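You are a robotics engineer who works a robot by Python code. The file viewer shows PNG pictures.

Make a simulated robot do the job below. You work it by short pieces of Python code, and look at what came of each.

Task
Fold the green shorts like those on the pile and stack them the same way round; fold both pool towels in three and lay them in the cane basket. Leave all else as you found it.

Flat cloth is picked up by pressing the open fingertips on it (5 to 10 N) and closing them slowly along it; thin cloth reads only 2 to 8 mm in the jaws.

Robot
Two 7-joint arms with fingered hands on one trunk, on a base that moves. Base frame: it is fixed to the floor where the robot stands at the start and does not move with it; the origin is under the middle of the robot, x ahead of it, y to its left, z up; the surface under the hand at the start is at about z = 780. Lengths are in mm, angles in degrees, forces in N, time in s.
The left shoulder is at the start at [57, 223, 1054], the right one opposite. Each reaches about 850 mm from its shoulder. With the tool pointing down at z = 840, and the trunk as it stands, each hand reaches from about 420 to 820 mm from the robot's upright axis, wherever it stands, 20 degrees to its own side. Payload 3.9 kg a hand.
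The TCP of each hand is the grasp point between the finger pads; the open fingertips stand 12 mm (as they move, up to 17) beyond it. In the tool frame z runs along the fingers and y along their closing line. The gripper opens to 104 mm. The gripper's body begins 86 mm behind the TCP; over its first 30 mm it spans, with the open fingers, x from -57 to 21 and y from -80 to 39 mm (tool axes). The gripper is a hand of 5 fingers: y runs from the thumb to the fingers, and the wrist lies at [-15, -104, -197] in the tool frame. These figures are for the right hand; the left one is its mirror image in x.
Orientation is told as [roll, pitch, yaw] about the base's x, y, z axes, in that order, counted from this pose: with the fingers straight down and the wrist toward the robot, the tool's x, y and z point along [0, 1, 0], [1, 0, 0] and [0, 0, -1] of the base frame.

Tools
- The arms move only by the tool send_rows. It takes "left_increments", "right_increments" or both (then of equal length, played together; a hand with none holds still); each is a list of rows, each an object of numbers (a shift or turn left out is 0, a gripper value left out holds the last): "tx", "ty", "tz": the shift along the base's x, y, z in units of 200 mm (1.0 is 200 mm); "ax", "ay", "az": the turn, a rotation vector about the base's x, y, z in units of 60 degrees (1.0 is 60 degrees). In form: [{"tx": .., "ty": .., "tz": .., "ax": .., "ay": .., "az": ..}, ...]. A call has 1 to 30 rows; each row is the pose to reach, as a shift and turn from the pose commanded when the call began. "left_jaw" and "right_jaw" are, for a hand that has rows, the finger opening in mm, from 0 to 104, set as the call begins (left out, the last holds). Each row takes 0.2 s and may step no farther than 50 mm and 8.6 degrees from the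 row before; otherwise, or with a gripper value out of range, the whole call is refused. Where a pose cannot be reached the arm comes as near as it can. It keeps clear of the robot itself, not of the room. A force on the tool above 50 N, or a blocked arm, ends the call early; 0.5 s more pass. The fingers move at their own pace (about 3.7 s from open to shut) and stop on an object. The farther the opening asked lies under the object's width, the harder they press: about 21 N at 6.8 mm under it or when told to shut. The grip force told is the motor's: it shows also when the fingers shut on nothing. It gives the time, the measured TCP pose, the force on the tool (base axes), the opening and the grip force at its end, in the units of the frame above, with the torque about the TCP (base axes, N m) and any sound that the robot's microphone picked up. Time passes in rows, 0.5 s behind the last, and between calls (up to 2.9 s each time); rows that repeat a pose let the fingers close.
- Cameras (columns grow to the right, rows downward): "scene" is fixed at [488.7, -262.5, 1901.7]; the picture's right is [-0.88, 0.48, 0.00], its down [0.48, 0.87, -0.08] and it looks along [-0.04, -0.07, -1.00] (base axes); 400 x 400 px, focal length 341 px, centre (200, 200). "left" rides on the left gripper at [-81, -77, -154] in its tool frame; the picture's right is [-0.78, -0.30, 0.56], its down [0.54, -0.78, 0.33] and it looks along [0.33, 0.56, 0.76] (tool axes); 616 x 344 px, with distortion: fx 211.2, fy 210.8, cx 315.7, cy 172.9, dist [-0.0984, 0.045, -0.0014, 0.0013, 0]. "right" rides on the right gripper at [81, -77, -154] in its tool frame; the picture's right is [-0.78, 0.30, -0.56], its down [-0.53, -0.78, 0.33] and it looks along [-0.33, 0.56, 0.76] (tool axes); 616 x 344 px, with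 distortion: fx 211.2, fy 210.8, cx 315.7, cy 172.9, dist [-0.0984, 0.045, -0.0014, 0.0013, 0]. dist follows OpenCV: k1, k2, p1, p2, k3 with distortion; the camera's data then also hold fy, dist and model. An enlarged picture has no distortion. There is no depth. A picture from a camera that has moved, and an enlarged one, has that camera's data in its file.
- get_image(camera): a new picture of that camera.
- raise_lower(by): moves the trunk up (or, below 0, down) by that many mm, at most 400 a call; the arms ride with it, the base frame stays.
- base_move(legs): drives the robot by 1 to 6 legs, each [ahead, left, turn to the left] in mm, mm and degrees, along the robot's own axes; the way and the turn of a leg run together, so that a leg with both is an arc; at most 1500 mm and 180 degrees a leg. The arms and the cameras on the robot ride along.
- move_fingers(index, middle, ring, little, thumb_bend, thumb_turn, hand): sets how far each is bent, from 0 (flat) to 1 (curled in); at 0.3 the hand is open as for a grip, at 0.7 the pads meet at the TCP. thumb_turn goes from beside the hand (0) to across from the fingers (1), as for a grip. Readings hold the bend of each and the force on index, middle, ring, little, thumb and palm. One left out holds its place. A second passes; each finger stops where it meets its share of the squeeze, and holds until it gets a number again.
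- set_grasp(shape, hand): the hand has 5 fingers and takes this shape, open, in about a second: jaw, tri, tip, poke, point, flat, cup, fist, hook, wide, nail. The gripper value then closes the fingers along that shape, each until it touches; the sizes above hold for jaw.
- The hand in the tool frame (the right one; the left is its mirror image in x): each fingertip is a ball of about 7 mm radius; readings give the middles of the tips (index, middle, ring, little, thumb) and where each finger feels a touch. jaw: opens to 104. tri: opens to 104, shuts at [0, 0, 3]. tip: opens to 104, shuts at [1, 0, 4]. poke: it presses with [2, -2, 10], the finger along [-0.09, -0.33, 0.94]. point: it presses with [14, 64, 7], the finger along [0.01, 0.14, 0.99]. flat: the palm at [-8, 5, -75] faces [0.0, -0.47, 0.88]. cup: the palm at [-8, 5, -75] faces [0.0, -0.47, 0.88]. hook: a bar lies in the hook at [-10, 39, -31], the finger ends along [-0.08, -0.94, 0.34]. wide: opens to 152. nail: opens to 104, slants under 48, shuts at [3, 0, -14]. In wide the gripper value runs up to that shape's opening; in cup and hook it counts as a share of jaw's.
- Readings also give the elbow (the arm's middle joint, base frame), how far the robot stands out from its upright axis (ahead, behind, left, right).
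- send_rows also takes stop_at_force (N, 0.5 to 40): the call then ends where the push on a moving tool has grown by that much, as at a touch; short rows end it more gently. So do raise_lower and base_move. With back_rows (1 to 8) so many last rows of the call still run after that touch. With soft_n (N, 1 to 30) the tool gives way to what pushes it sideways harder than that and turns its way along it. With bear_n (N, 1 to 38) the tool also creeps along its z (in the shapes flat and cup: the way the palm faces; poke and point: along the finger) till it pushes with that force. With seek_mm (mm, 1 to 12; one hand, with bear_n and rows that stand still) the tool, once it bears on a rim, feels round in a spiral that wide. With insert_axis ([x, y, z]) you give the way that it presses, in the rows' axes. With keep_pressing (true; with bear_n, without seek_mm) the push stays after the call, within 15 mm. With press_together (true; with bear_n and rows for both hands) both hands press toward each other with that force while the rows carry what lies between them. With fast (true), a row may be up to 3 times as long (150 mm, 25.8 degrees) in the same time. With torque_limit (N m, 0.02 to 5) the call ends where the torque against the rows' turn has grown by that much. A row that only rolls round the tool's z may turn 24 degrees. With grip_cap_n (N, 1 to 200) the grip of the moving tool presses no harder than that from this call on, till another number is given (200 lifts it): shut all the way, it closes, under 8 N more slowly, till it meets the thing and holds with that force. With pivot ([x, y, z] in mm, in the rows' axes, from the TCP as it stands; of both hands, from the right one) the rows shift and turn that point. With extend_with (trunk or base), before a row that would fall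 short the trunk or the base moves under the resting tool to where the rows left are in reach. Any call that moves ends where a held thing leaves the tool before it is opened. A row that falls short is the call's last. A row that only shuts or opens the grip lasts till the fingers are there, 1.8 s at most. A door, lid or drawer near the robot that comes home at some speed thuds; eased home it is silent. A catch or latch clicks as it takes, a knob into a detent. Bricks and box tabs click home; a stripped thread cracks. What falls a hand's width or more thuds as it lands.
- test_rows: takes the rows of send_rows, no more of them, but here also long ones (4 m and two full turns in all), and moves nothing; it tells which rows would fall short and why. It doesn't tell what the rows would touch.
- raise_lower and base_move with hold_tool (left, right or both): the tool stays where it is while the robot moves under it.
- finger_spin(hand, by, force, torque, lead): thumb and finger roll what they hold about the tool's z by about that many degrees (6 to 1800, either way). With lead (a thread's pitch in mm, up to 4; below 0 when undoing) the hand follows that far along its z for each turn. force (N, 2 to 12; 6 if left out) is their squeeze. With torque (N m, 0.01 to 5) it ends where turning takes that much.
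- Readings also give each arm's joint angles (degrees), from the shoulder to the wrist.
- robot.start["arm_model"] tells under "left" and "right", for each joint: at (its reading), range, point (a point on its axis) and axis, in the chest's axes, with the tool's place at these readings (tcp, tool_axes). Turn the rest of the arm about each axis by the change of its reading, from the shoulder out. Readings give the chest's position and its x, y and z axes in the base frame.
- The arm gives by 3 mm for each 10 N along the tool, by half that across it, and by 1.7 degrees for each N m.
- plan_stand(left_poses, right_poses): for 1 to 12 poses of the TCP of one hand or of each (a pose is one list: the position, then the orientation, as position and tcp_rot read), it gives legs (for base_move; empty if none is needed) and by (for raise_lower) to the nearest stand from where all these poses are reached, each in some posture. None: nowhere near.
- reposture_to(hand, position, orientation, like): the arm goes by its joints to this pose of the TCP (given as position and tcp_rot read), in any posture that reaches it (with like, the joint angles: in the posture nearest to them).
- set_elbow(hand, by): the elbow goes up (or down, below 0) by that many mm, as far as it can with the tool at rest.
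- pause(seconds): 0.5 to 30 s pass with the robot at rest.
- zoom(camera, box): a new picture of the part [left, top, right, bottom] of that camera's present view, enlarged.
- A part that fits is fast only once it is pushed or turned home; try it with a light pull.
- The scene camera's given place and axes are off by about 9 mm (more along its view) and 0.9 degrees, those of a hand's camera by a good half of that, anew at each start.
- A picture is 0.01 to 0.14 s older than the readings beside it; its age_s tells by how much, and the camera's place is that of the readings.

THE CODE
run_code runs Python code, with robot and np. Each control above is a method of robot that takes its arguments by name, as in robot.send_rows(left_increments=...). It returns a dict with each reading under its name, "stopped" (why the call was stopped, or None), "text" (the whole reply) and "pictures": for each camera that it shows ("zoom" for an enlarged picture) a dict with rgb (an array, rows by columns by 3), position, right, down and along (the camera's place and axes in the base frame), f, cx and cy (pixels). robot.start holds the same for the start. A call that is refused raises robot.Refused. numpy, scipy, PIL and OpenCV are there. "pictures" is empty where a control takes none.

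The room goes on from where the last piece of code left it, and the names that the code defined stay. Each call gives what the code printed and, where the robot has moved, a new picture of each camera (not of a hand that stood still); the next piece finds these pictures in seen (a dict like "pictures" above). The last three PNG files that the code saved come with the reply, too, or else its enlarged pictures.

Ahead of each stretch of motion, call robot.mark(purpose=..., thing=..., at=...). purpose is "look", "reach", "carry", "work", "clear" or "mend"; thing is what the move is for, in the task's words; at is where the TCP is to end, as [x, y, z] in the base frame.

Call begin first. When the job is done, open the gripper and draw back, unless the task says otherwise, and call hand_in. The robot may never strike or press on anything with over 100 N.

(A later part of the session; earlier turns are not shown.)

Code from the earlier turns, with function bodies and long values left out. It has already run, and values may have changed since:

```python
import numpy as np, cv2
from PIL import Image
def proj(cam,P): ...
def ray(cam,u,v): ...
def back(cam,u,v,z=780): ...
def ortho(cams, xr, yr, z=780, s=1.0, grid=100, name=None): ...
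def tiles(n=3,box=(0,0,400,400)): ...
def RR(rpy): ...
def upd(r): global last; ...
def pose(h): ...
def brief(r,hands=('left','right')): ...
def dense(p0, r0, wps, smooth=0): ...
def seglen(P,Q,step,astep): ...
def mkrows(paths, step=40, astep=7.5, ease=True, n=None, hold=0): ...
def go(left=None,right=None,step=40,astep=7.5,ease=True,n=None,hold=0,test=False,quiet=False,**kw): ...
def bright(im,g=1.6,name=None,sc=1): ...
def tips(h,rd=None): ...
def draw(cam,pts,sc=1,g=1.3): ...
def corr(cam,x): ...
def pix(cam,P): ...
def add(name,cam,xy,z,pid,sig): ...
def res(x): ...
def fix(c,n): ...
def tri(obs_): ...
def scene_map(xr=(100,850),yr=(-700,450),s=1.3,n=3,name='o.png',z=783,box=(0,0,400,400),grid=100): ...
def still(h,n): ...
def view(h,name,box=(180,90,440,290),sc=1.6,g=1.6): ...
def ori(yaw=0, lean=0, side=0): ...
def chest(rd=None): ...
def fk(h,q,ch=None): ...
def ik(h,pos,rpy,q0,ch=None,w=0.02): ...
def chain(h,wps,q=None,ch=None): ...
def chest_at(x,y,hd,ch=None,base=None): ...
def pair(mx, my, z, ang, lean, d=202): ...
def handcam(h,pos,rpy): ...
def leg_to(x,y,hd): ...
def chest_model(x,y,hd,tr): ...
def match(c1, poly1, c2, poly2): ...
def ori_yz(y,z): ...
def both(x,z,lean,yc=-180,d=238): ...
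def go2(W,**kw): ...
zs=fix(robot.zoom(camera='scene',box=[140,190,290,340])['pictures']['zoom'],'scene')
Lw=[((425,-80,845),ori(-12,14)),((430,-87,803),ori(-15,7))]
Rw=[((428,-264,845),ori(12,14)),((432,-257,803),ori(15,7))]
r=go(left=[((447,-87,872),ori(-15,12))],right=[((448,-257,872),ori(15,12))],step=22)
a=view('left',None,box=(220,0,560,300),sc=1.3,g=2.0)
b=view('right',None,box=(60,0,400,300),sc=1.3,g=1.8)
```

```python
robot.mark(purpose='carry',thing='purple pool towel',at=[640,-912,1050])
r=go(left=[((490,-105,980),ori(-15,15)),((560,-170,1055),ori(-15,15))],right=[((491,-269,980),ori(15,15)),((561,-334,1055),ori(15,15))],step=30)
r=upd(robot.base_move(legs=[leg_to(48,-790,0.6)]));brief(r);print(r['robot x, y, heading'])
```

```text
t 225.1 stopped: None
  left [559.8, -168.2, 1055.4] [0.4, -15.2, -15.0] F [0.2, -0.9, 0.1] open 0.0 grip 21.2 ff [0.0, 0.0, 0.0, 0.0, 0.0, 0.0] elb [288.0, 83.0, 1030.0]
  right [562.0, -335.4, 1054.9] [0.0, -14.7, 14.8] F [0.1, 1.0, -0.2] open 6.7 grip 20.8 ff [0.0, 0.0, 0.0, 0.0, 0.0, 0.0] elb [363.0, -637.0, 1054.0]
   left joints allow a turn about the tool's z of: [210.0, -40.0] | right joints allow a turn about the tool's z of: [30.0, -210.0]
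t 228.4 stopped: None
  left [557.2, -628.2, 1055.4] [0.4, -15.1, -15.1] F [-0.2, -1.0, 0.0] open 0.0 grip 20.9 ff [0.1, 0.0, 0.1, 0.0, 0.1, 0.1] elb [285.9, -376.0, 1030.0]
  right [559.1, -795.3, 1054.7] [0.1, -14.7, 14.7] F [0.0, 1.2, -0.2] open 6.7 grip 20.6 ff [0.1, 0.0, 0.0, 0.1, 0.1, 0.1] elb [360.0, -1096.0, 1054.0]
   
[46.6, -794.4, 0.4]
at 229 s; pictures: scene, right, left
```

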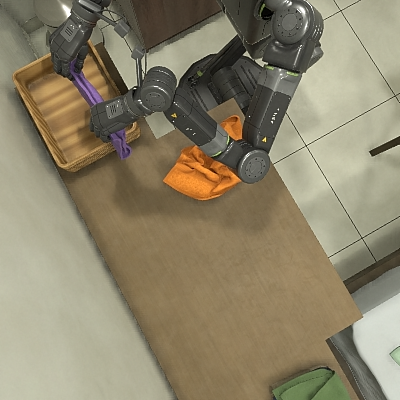

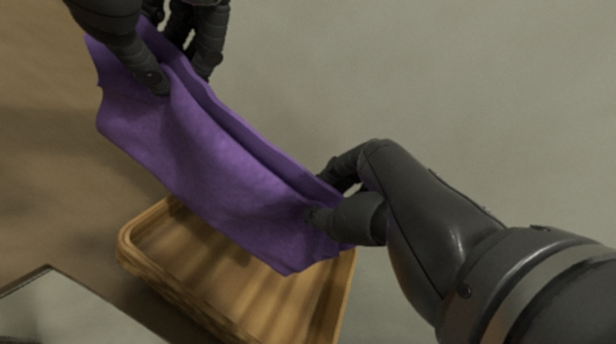

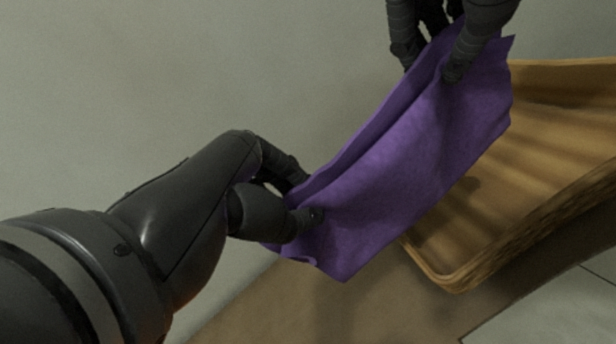

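```python
def bk(x,z,lean,yc=-830,d=166): return ((x,yc+d/2,z),ori(-15,lean)),((x,yc-d/2,z),ori(15,lean))
robot.mark(purpose='carry',thing='purple pool towel',at=[700,-913,985])
W=[bk(650,1045,18,yc=-815),bk(695,990,20)]
W2=[bk(700,935,20),bk(660,890,18),bk(615,845,10),bk(587,815,2)]
r=go2(W+W2,step=25,test=True)
if 'short' not in r['text']:
    r=go2(W,step=25,hold=1)
    cl=fix(robot.get_image(camera='left')['pictures']['left'],'left');cr=fix(robot.get_image(camera='right')['pictures']['right'],'right')
    zs=fix(robot.zoom(camera='scene',box=[0,20,160,180])['pictures']['zoom'],'scene')
    bright(np.vstack([ortho(c,(440,820),(-1080,-580),z=868,s=1.3,grid=50) for c in (cl,cr)]),1.7,'a.png')
    bright(ortho(zs,(440,820),(-1080,-580),z=868,s=2,grid=50),1.2,'b.png')
```

```text
every row is in reach
left fingertips at the last pose, as now bent (base frame): [[596.0, -756.0, 812.0], [600.0, -738.0, 811.0], [597.0, -721.0, 815.0], [602.0, -707.0, 827.0], [580.0, -746.0, 812.0]]
right fingertips at the last pose, as now bent (base frame): [[603.0, -902.0, 812.0], [606.0, -918.0, 812.0], [604.0, -937.0, 815.0], [609.0, -951.0, 828.0], [587.0, -912.0, 814.0]]
t 232.0 stopped: None
  left [695.5, -747.1, 991.3] [0.1, -19.9, -15.1] F [-0.2, -0.3, 0.0] open 0.0 grip 20.8 ff [0.0, 0.1, 0.1, 0.1, 0.0, 0.0] elb [342.0, -494.0, 1019.0]
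  right [693.5, -912.8, 991.8] [-0.2, -19.9, 15.2] F [0.1, 0.4, 0.0] open 6.7 grip 20.8 ff [0.0, 0.0, 0.1, 0.0, 0.0, 0.1] elb [324.0, -1158.0, 1035.0]
   left joints allow a turn about the tool's z of: [100.0, -120.0] | right joints allow a turn about the tool's z of: [140.0, -110.0]
at 232 s; pictures: scene, right, left, a.png, b.png
```

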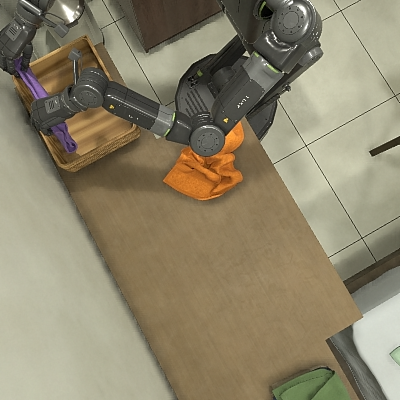

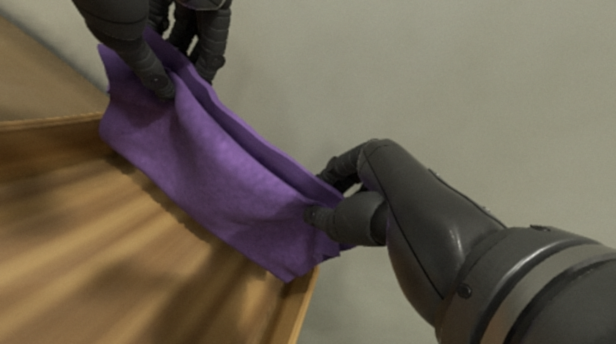

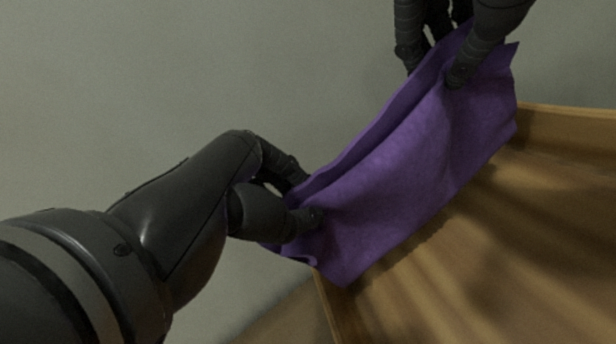

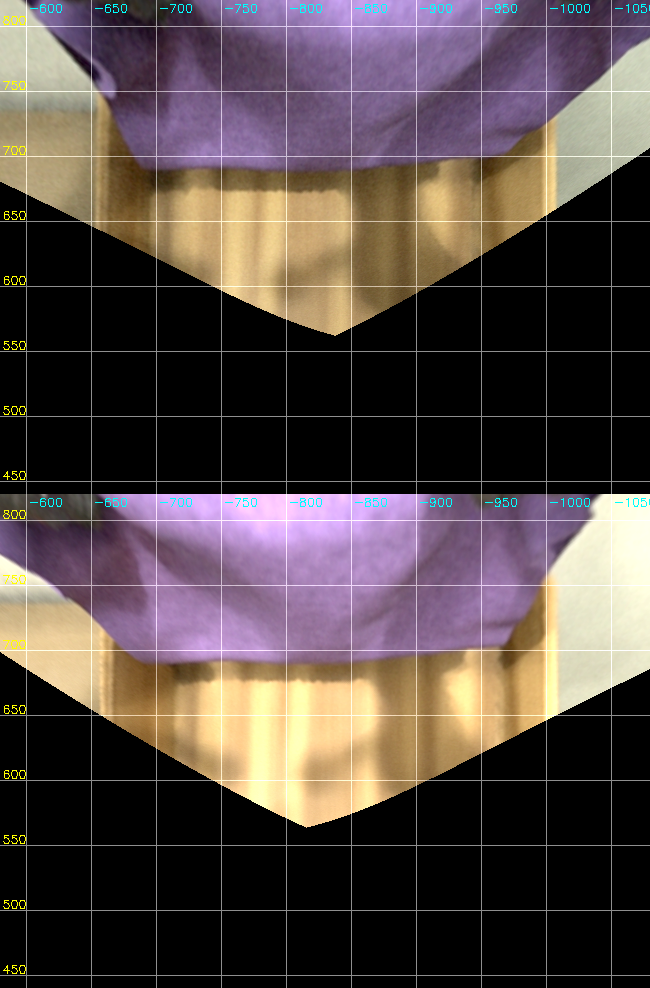

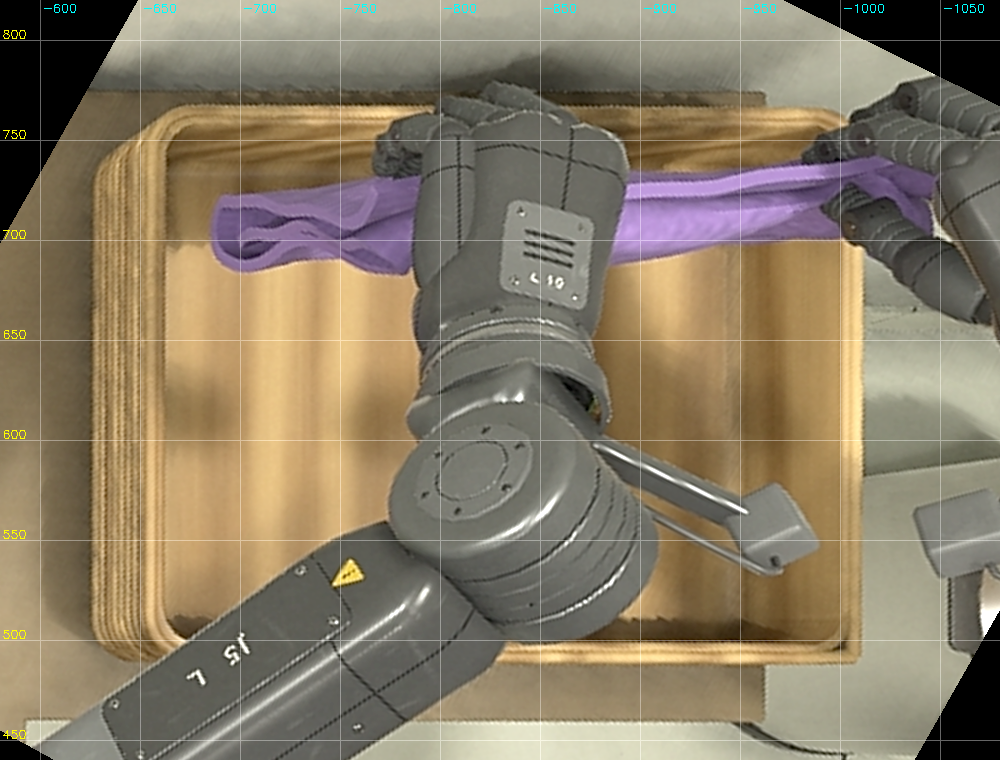

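```python
robot.mark(purpose='carry',thing='purple pool towel',at=[586,-914,813])
W2=[bk(702,935,20,yc=-831),bk(668,903,20,yc=-831),bk(625,872,15,yc=-831),bk(597,840,8,yc=-831),bk(586,814,4,yc=-831)]
r=go2(W2,step=18)
a=view('left',None,box=(220,0,616,344),sc=1.3,g=2.0);b=view('right',None,box=(0,0,400,344),sc=1.3,g=1.8)
Image.fromarray(np.vstack([a,b])).save('b.png')
```

```text
t 235.9 stopped: None
  left [585.5, -747.2, 813.5] [0.2, -4.1, -15.1] F [0.1, -0.6, 0.9] open 0.0 grip 20.5 ff [0.1, 0.0, 0.0, 0.0, 0.0, 0.0] elb [278.0, -478.0, 947.0]
  right [586.0, -913.1, 813.4] [0.0, -4.0, 14.9] F [0.2, 0.9, 0.2] open 6.7 grip 21.4 ff [0.0, 0.0, 0.1, 0.0, 0.0, 0.0] elb [263.0, -1172.0, 970.0]
   left joints allow a turn about the tool's z of: [120.0, -100.0] | right joints allow a turn about the tool's z of: [110.0, -140.0]
at 236 s; pictures: scene, right, left, b.png
```

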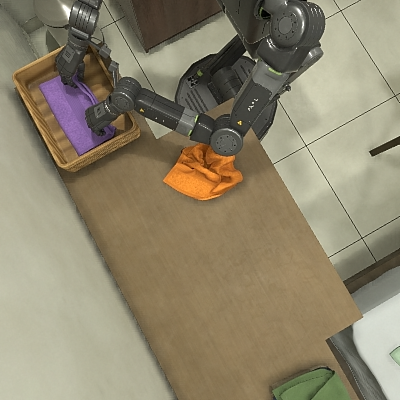

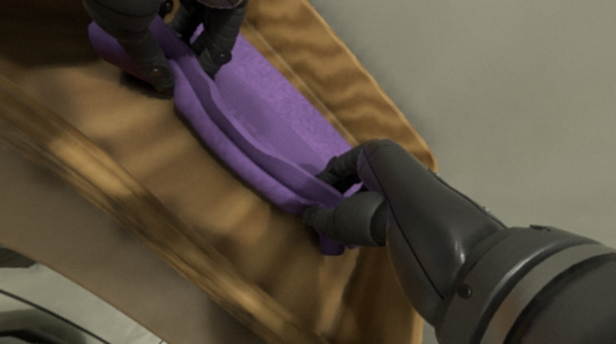

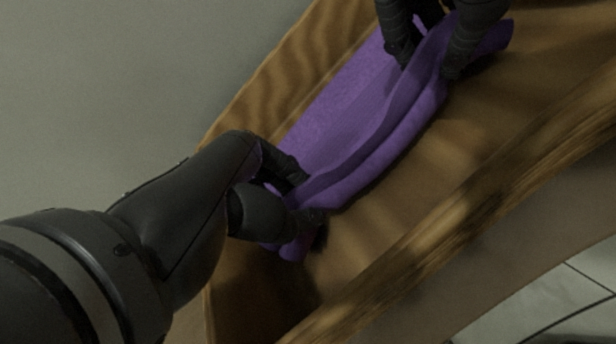

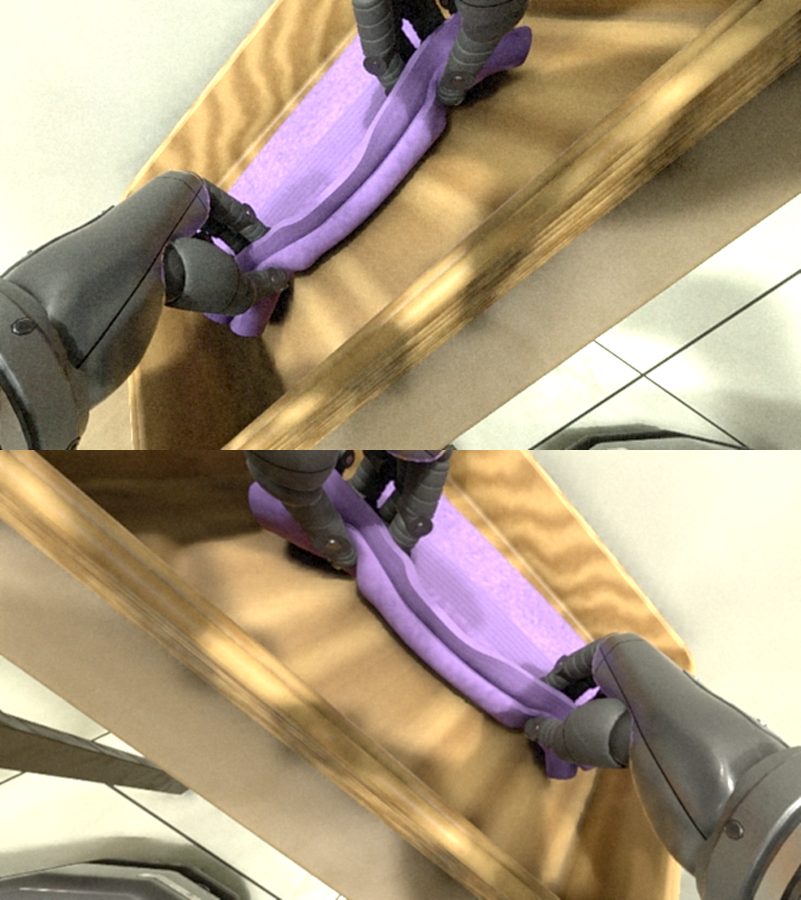

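```python
robot.mark(purpose='clear',thing='purple pool towel',at=[545,-914,960])
r=go2([bk(585,814,4,yc=-831),bk(582,815,3,yc=-831),bk(574,824,0,yc=-831)],n=7,ease=False,left_jaw=44,right_jaw=44,quiet=True)
r=go2([bk(568,880,0,yc=-831),bk(520,975,0,yc=-815,d=190)],step=30)
zs=fix(robot.zoom(camera='scene',box=[0,20,160,180])['pictures']['zoom'],'scene')
bright(ortho(zs,(440,820),(-1080,-580),z=803,s=2,grid=50),1.2,'a.png')
a=view('left',None,box=(220,0,616,344),sc=1.3,g=2.0);b=view('right',None,box=(0,0,400,344),sc=1.3,g=1.8)
Image.fromarray(np.vstack([a,b])).save('b.png')
```

```text
t 239.9 stopped: None
  left [519.7, -719.6, 974.6] [0.0, -0.1, -14.9] F [-0.4, 0.1, 0.2] open 44.8 grip 0.0 ff [0.0, 0.1, 0.0, 0.0, 0.0, 0.0] elb [312.0, -459.0, 993.0]
  right [519.8, -909.7, 975.1] [-0.1, 0.1, 15.4] F [0.3, -0.2, 0.1] open 42.8 grip 0.0 ff [0.1, 0.0, 0.1, 0.0, 0.1, 0.0] elb [301.0, -1186.0, 1026.0]
   left joints allow a turn about the tool's z of: [210.0, -120.0] | right joints allow a turn about the tool's z of: [120.0, -210.0]
at 240 s; pictures: scene, right, left, a.png, b.png
```

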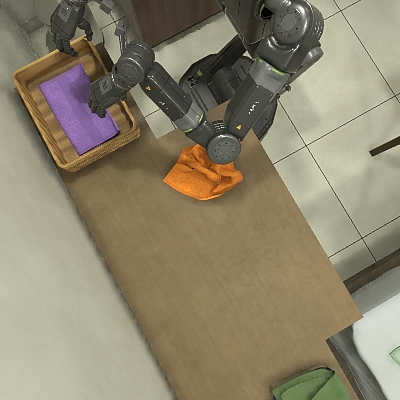

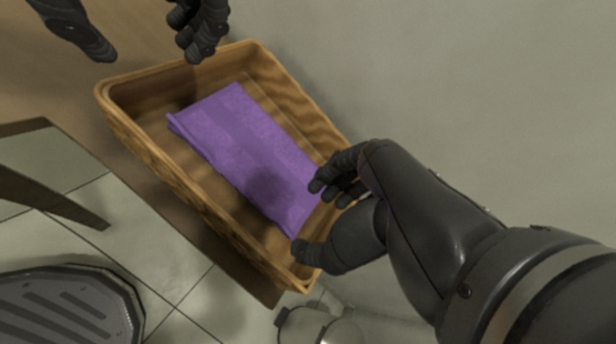

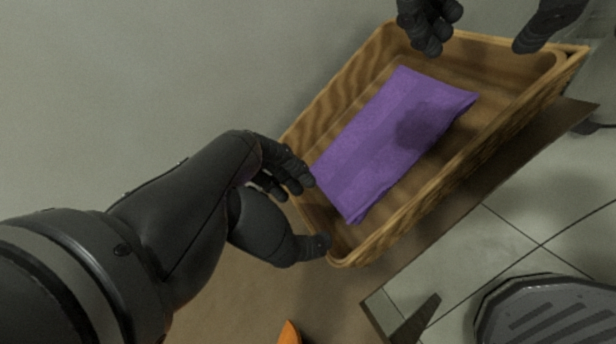

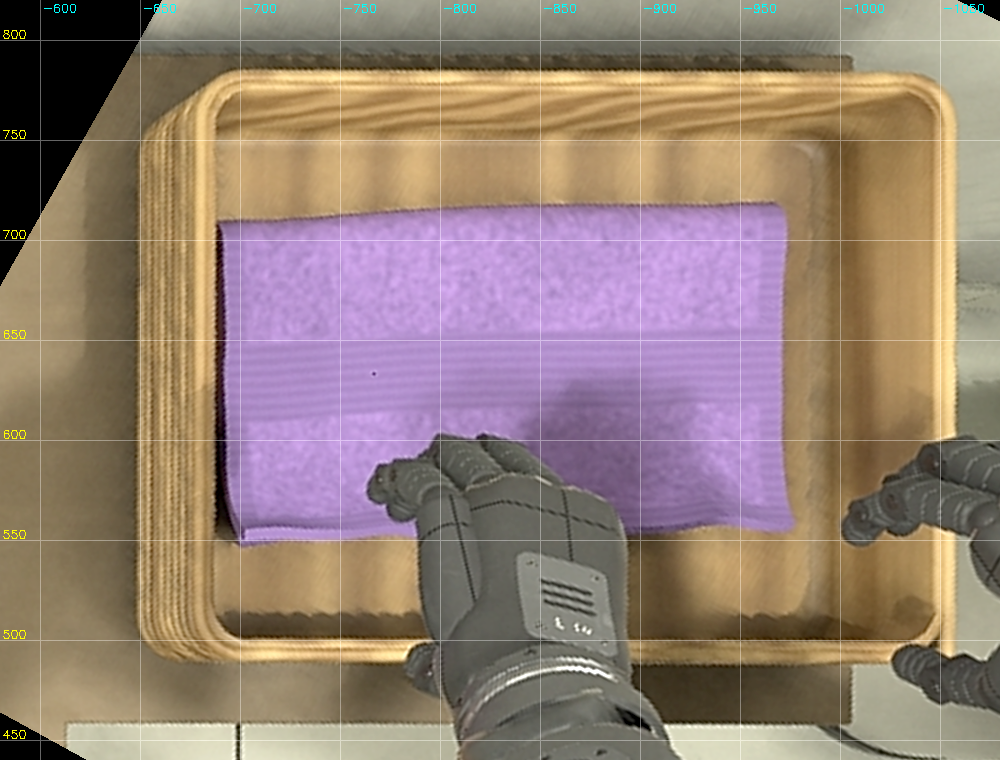

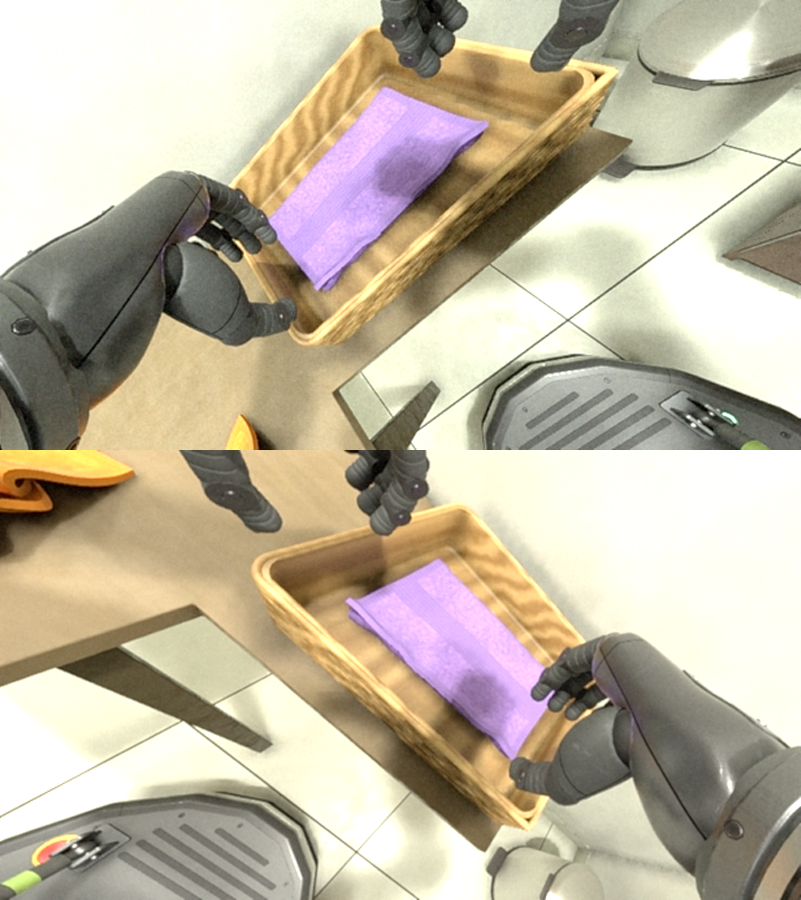

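```python
robot.mark(purpose='reach',thing='orange pool towel, corner',at=[484,-472,794])
r=upd(robot.base_move(legs=[leg_to(48,-440,0.0)]));brief(r);print(r['robot x, y, heading'])
zs=fix(robot.zoom(camera='scene',box=[150,105,260,215])['pictures']['zoom'],'scene')
bright(ortho(zs,(160,560),(-620,-300),z=788,s=2.4,grid=50),1.1,'a.png');
```

```text
t 242.4 stopped: None
  left [522.1, -367.1, 974.6] [0.1, -0.1, -15.3] F [-0.2, 0.3, 0.6] open 44.8 grip 0.1 ff [0.0, 0.0, 0.1, 0.0, 0.1, 0.0] elb [316.0, -104.0, 993.0]
  right [521.6, -557.5, 975.0] [-0.1, 0.1, 15.0] F [0.1, -0.2, 0.0] open 42.8 grip 0.0 ff [0.1, 0.0, 0.0, 0.0, 0.1, 0.1] elb [300.0, -831.0, 1026.0]
   
[50.4, -435.0, -0.1]
at 242 s; pictures: scene, right, left, a.png
```

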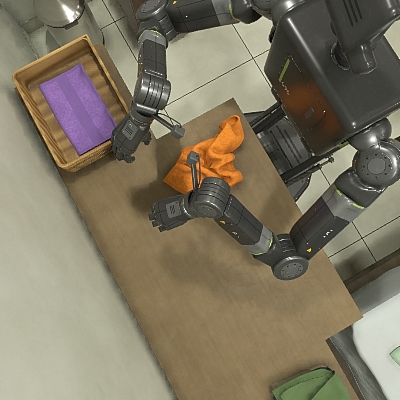

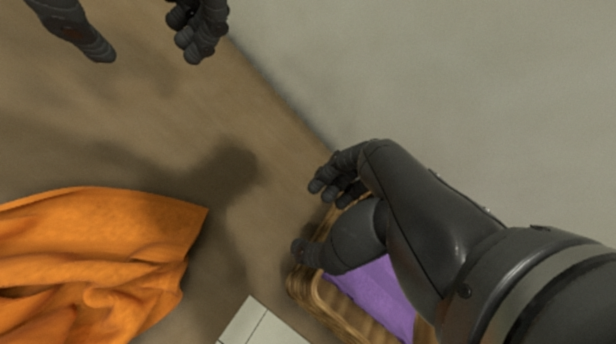

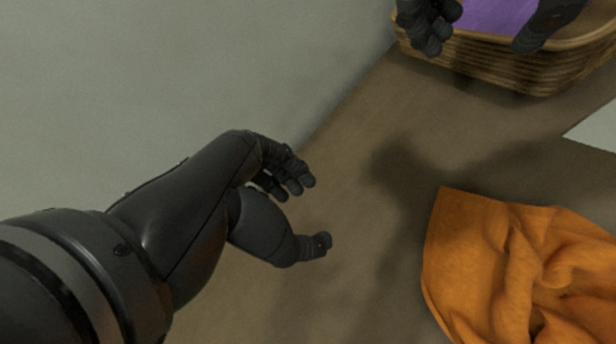

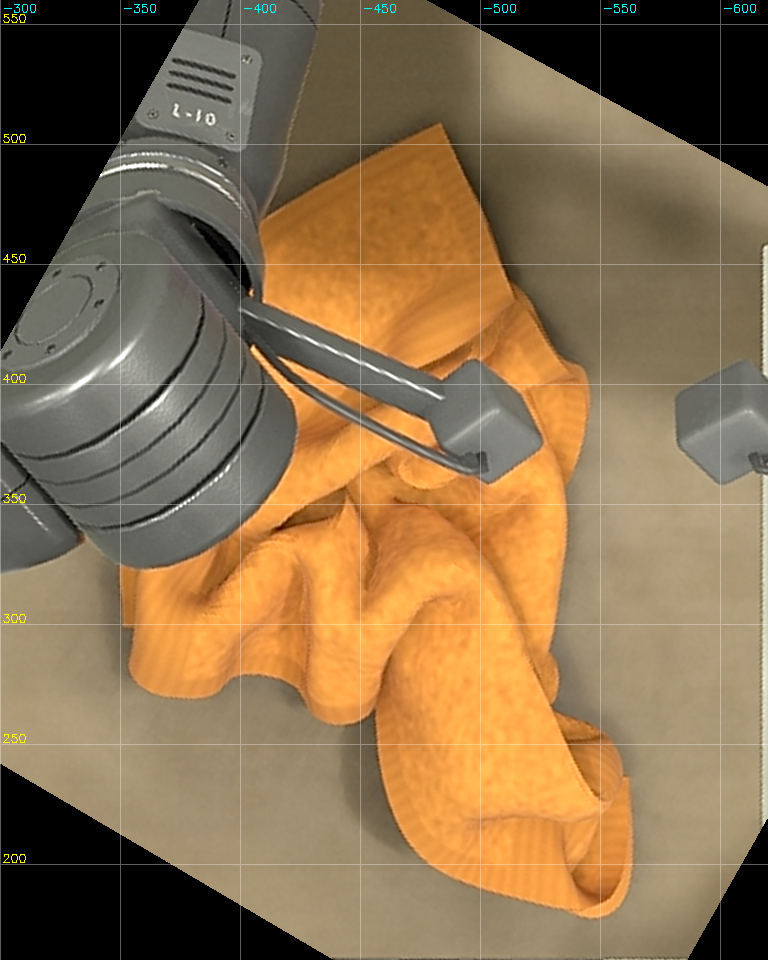

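```python
Lw=[((555,-280,1000),ori(-12,8,-15)),((575,-240,1020),ori(-10,12,-25)),((580,-230,1030),ori(-10,15,-30))]
Rw=[((500,-510,920),ori(20)),((485,-474,850),ori(25)),((484,-472,801),ori(25))]
r=go(left=Lw,right=Rw,step=30,left_jaw=38,right_jaw=36,quiet=True)
r=upd(robot.send_rows(**still('right',5),bear_n=7));brief(r,['right']);print(tips('right')[[0,1,4]])
a=view('right',None,box=(180,110,400,300),sc=1.3,g=1.5)
r=upd(robot.send_rows(**still('right',8),right_jaw=0,bear_n=7));brief(r,['right']);print(r['right_fingertips'])
b=view('right',None,box=(180,110,400,300),sc=1.3,g=1.5)
Image.fromarray(np.vstack([a,b])).save('b.png')
```

```text
t 246.3 stopped: None
  right [483.9, -470.6, 793.4] [-0.1, 0.2, 25.0] F [0.0, -0.2, 6.0] open 37.8 grip 0.0 ff [0.1, 0.0, 0.1, 0.0, 0.0, 0.0] elb [256.0, -794.0, 948.0]
   right joints allow a turn about the tool's z of: [70.0, -210.0]
[[ 503.6 -454.2  789.3]
 [ 511.4 -469.7  790.6]
 [ 460.8 -481.9  790.4]]
t 250.1 stopped: None
  right [483.7, -470.5, 793.8] [-0.1, 0.1, 25.0] F [-1.0, -1.5, 7.3] open 0.0 grip 20.4 ff [0.0, 0.1, 0.1, 0.0, 0.0, 0.0] elb [256.0, -794.0, 948.0]
   right joints allow a turn about the tool's z of: [70.0, -210.0]
[[6.1, 1.0, 4.0], [-12.1, 0.9, 4.6], [-27.9, 0.4, 0.1], [-41.6, 2.8, -12.2], [-1.2, -12.9, 2.9]]
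at 250 s; pictures: scene, right, left, b.png
```

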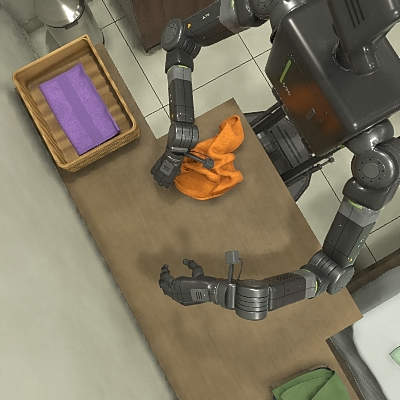

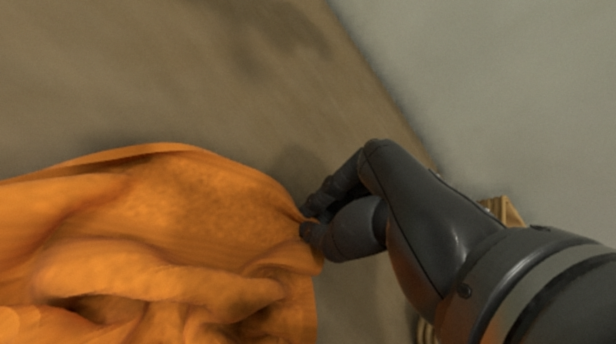

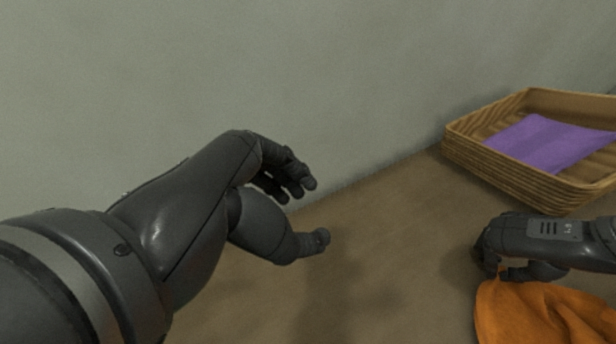

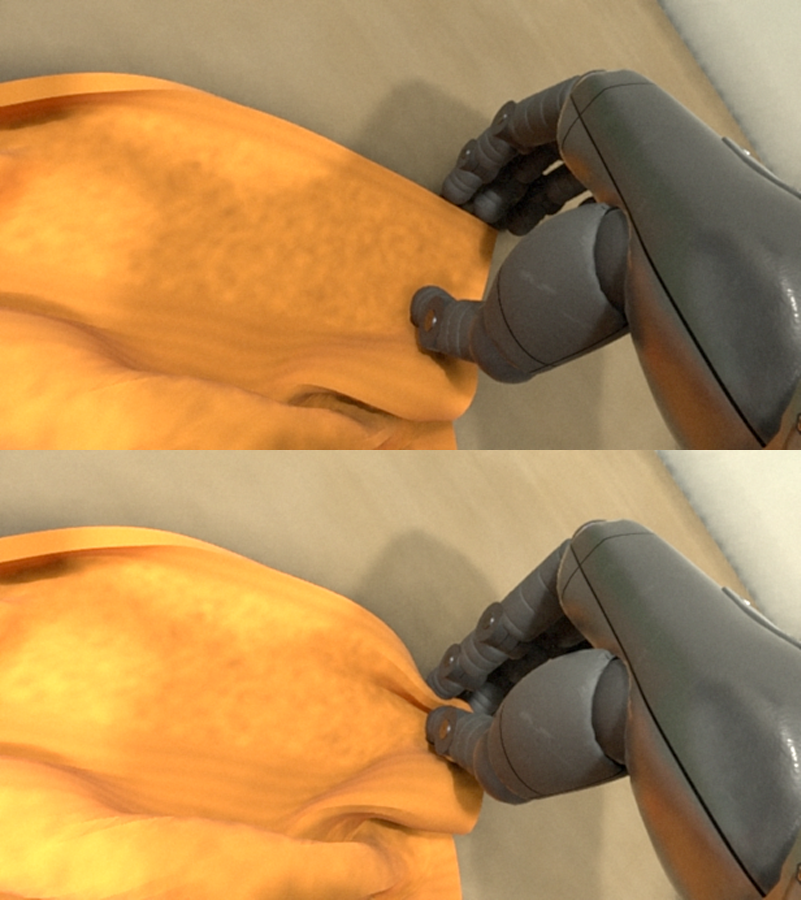

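```python
robot.mark(purpose='work',thing='orange pool towel, spread it',at=[580,-490,1255])
Rw=[((495,-472,900),ori(25,5)),((540,-485,1100),ori(25,18)),((580,-490,1255),ori(25,30))]
r=go(right=Rw,step=32,test=True)
if 'short' not in r['text']:
    r=go(right=Rw,step=32,hold=4)
    view('left','a.png',box=(330,0,616,330),sc=1.6,g=1.7)
```

```text
every row is in reach
right fingertips at the last pose, as now bent (base frame): [[580.0, -484.0, 1248.0], [589.0, -501.0, 1247.0], [592.0, -516.0, 1251.0], [594.0, -530.0, 1262.0], [572.0, -495.0, 1242.0]]
t 254.8 stopped: None
  right [580.4, -490.2, 1251.0] [0.1, -30.1, 25.0] F [0.1, 0.1, 0.0] open 0.0 grip 20.9 ff [0.0, 0.0, 0.0, 0.0, 0.1, 0.1] elb [372.0, -775.0, 1138.0]
   right joints allow a turn about the tool's z of: [140.0, -190.0]
at 255 s; pictures: scene, right, a.png
```

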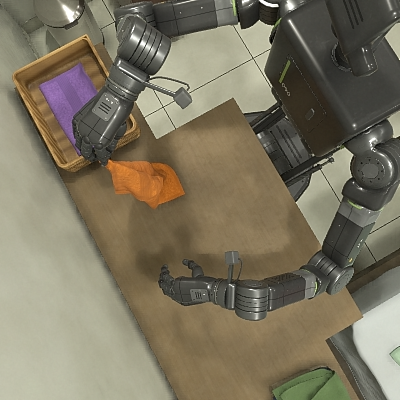

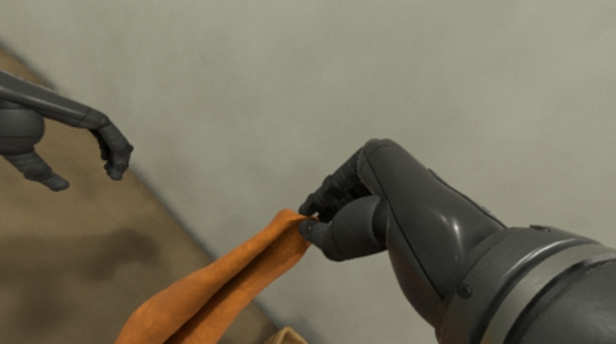

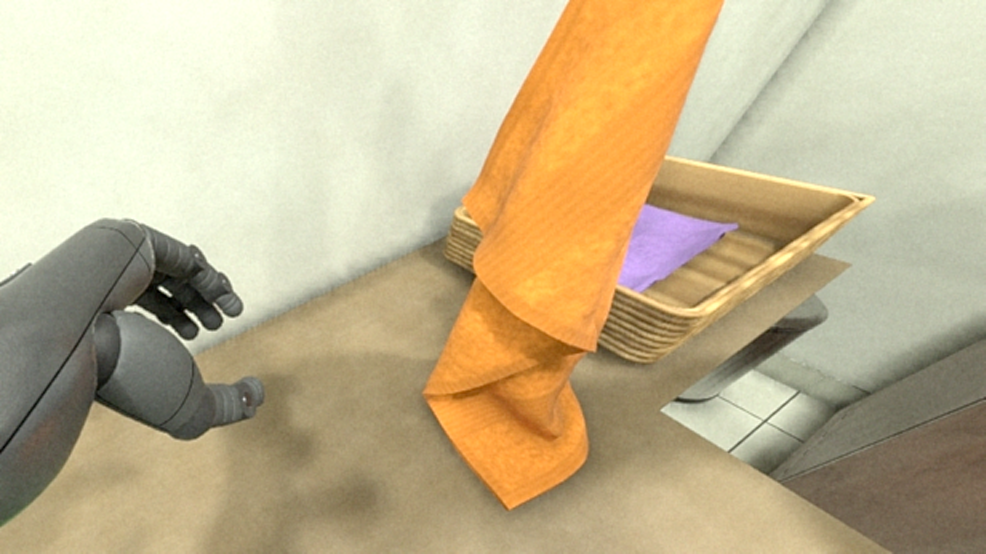

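```python
zl=fix(robot.zoom(camera='left',box=[420,0,616,220])['pictures']['zoom'],'left');bright(zl['rgb'],1.7,'a.png',1.8)
zs=fix(robot.zoom(camera='scene',box=[95,135,175,215])['pictures']['zoom'],'scene');bright(zs['rgb'],1.2,'b.png',2);
```

```text
at 259 s; pictures: a.png, b.png
```

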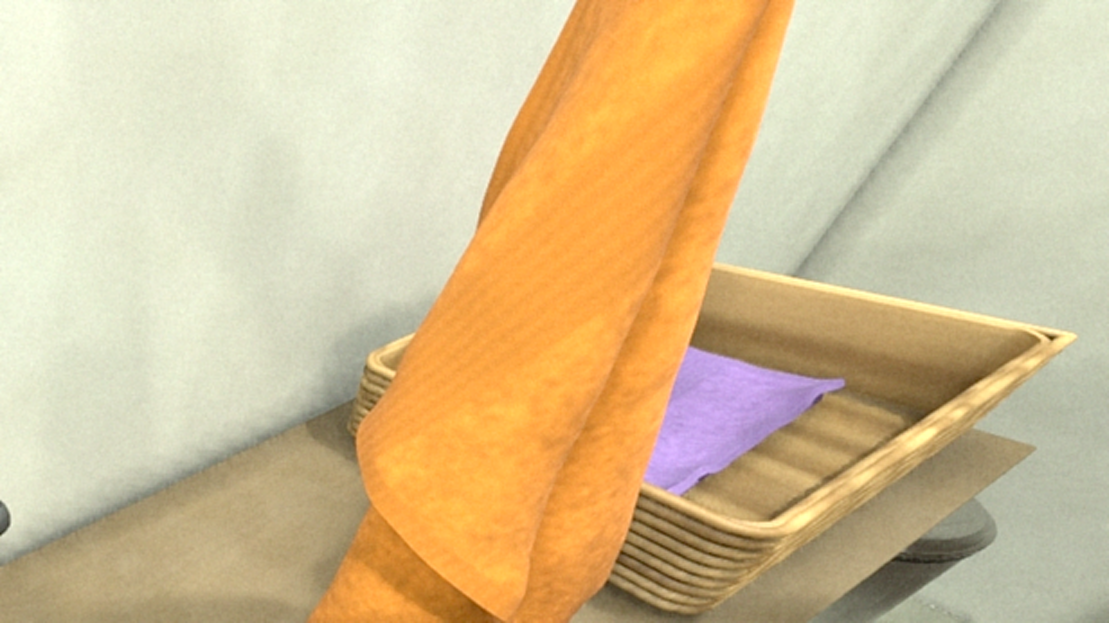

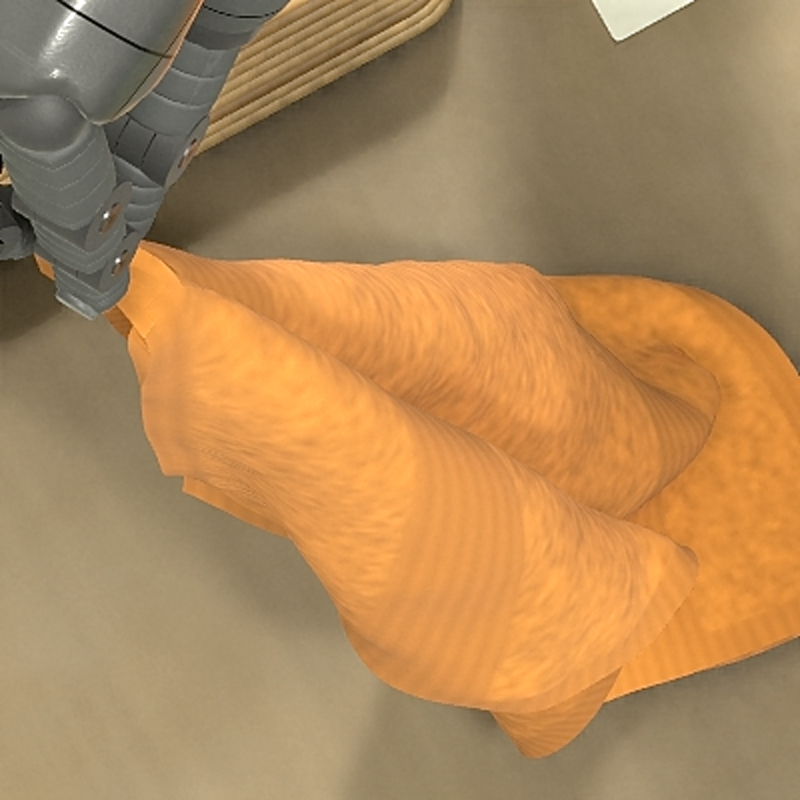

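```python
robot.mark(purpose='work',thing='orange pool towel, turn the free corner to the left hand',at=[600,-470,1265])
Rw=[((588,-484,1258),ori(70,22,-8)),((596,-476,1263),ori(115,12,-22)),((600,-470,1265),ori(155,-18,-32))]
r=go(right=Rw,step=32,test=True)
if 'short' not in r['text']:
    r=go(right=Rw,step=32,hold=5)
    zl=fix(robot.zoom(camera='left',box=[380,0,616,260])['pictures']['zoom'],'left');bright(zl['rgb'],1.7,'a.png',1.8)
    zs=fix(robot.zoom(camera='scene',box=[90,140,190,240])['pictures']['zoom'],'scene');bright(zs['rgb'],1.2,'b.png',2)
```

```text
every row is in reach
right fingertips at the last pose, as now bent (base frame): [[598.0, -473.0, 1258.0], [604.0, -457.0, 1267.0], [605.0, -447.0, 1279.0], [601.0, -439.0, 1295.0], [611.0, -473.0, 1266.0]]
t 264.0 stopped: None
  right [599.7, -469.6, 1264.8] [-31.8, 17.8, 155.3] F [0.3, 0.1, 0.2] open 0.0 grip 21.5 ff [0.0, 0.1, 0.0, 0.1, 0.0, 0.0] elb [373.0, -687.0, 1301.0]
   right joints allow a turn about the tool's z of: [280.0, -50.0]
at 265 s; pictures: scene, right, a.png, b.png
```

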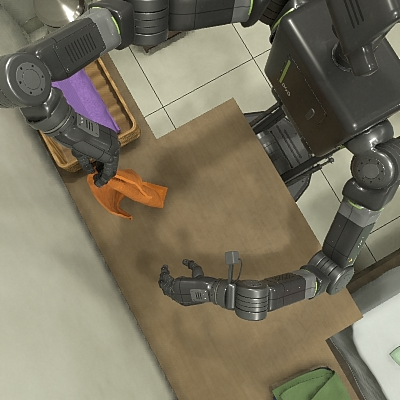

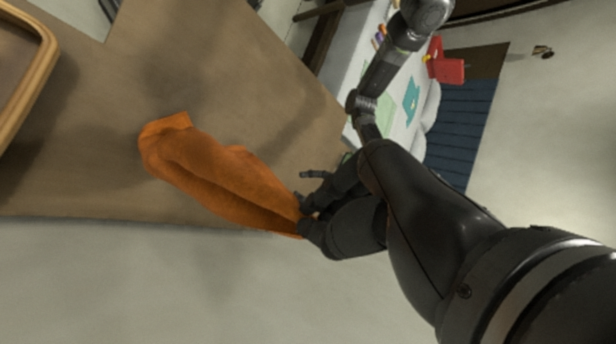

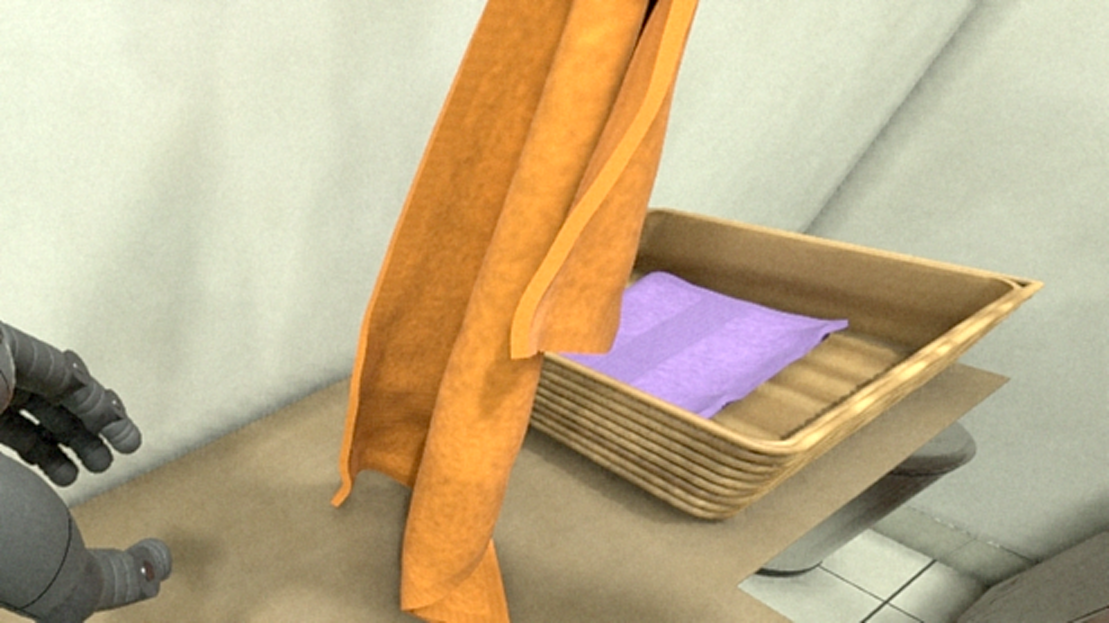

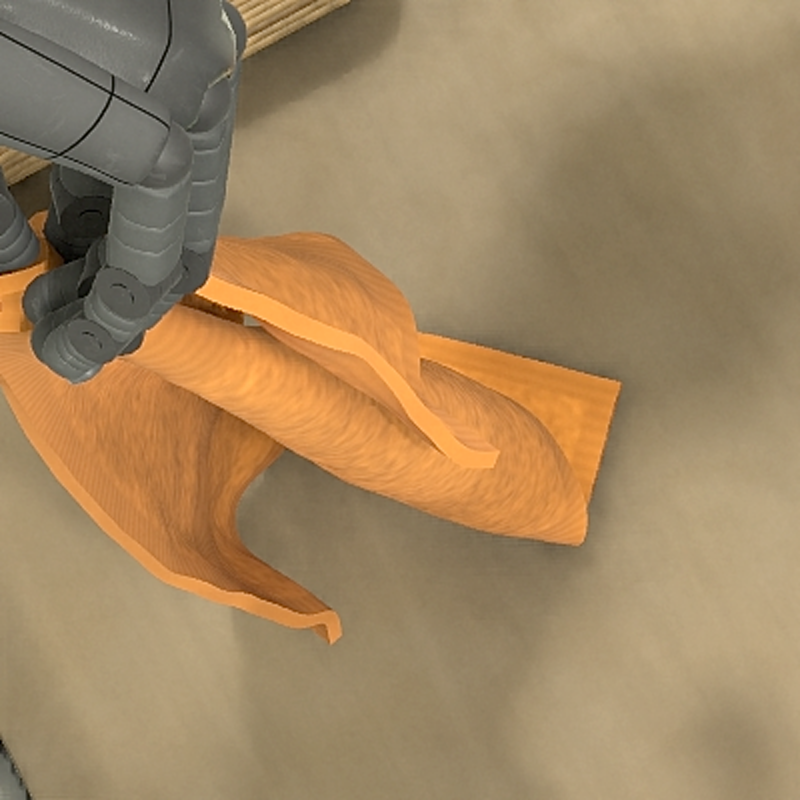

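```python
zl=fix(robot.zoom(camera='left',box=[430,40,616,200])['pictures']['zoom'],'left');bright(zl['rgb'],1.7,'a.png',1.5)
zs=fix(robot.zoom(camera='scene',box=[105,155,172,222])['pictures']['zoom'],'scene');bright(zs['rgb'],1.2,'b.png',2);
```

```text
at 265 s; pictures: a.png, b.png
```

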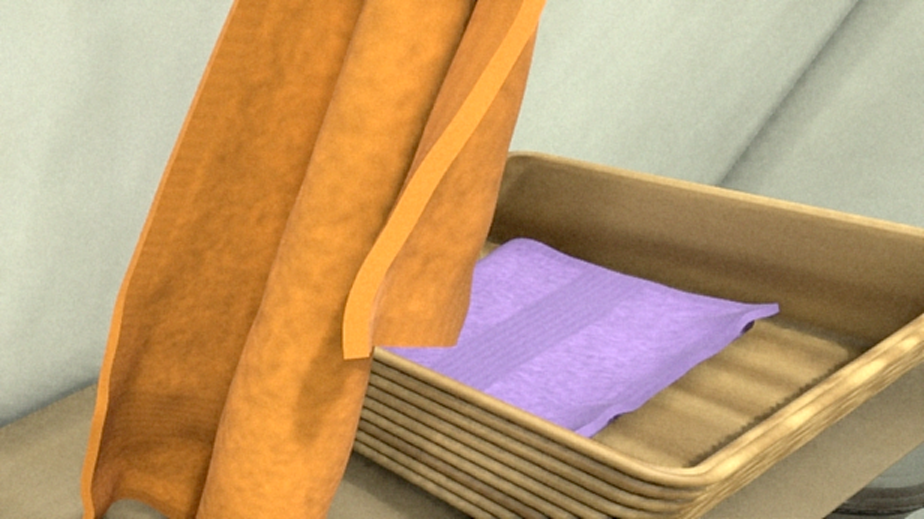

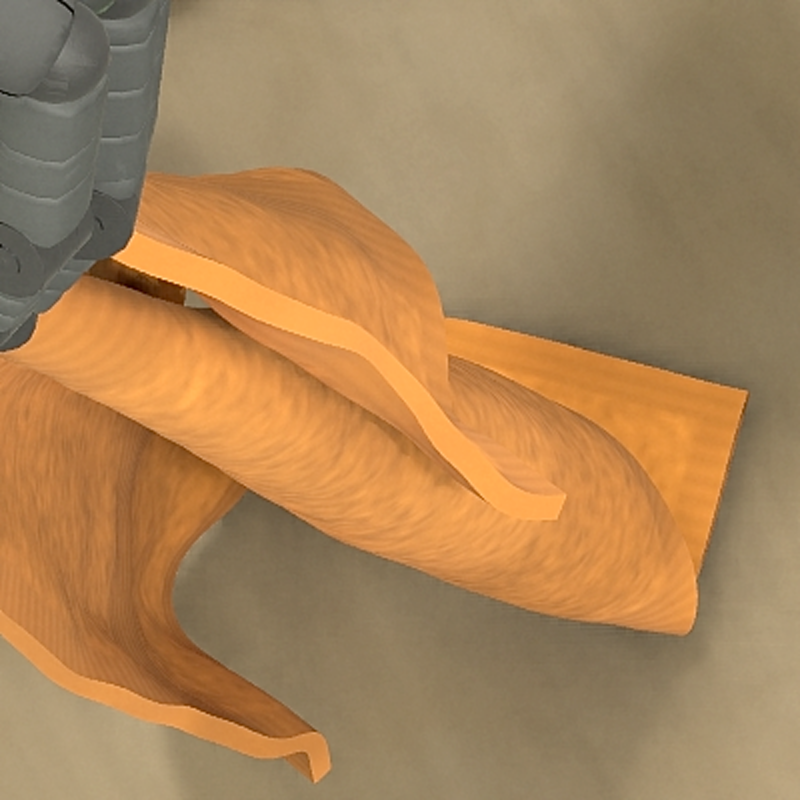

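```python
O2=tri([(zl,(356/1.5,358/1.5)),(zs,(560/2,508/2))]);print(O2,np.linalg.norm(O2-pose('right')[0]))
for e,P in match(zl,np.array([(357,315),(375,265),(410,205),(470,115),(525,20)])/1.5,zs,np.array([(560,508),(510,500),(455,450),(410,385),(360,338),(230,290),(130,245)])/2):print('short',P,round(e,1))
for e,P in match(zl,np.array([(385,348),(420,347),(455,345)])/1.5,zs,np.array([(562,495),(500,460),(448,410),(446,320),(430,270)])/2):print('long',P,round(e,1))
print('flute',tri([(zl,(205/1.5,519/1.5)),(zs,(690/2,630/2))]))
```

```text
[ 549.7 -412.5 1027.5] 249.17869242600418
short [ 596.7 -505.9  980.6] 0.0
short [ 598.5 -506.  1005. ] 0.0
short [ 588.9 -489.7 1040.4] 0.0
short [ 556.7 -425.  1097. ] 0.0
short [ 555.3 -425.9 1118.6] 0.0
long [ 559.7 -450.7 1008.6] 0.1
long [ 554.3 -462.1 1006.9] 0.1
long [ 550.4 -477.  1003.2] 0.1
flute [ 548.9 -378.7  965.8]
at 265 s; pictures: none, as the robot has not moved
```

```python
zt=np.array([0.05,-0.8,-0.6]);zt/=np.linalg.norm(zt)
o=ori_yz((1,0.08,0),zt);print(np.round(o))
G=np.array([554,-428,1045.])
Lw=[(tuple(G-zt*75),o),(tuple(G),o)]
robot.mark(purpose='reach',thing='orange pool towel, second corner',at=list(G))
r=go(left=Lw,step=28,test=True)
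if 'short' not in r['text']:
    r=go(left=Lw,step=28,left_jaw=30);print(tips('left'))
    view('left','a.png',box=(220,110,440,300),g=1.7)
    zs=fix(robot.zoom(camera='scene',box=[105,160,172,227])['pictures']['zoom'],'scene');bright(zs['rgb'],1.2,'b.png',2)
```

```text
[-53.   0.   4.]
every row is in reach
left fingertips at the last pose, as now bent (base frame): [[581.0, -433.0, 1048.0], [580.0, -423.0, 1034.0], [580.0, -410.0, 1024.0], [580.0, -391.0, 1018.0], [527.0, -432.0, 1044.0]]
t 267.7 stopped: None
  left [554.5, -427.5, 1045.2] [-53.1, 0.2, 4.2] F [-0.2, 0.1, 0.2] open 30.5 grip 0.0 ff [0.0, 0.0, 0.1, 0.1, 0.1, 0.0] elb [274.0, -131.0, 938.0]
   left joints allow a turn about the tool's z of: [210.0, -110.0]
[[ 576.7 -432.7 1047.2]
 [ 576.1 -422.4 1033.6]
 [ 576.6 -409.4 1024.2]
 [ 576.4 -391.3 1017.7]
 [ 533.2 -431.7 1043.4]]
at 268 s; pictures: scene, left, a.png, b.png
```

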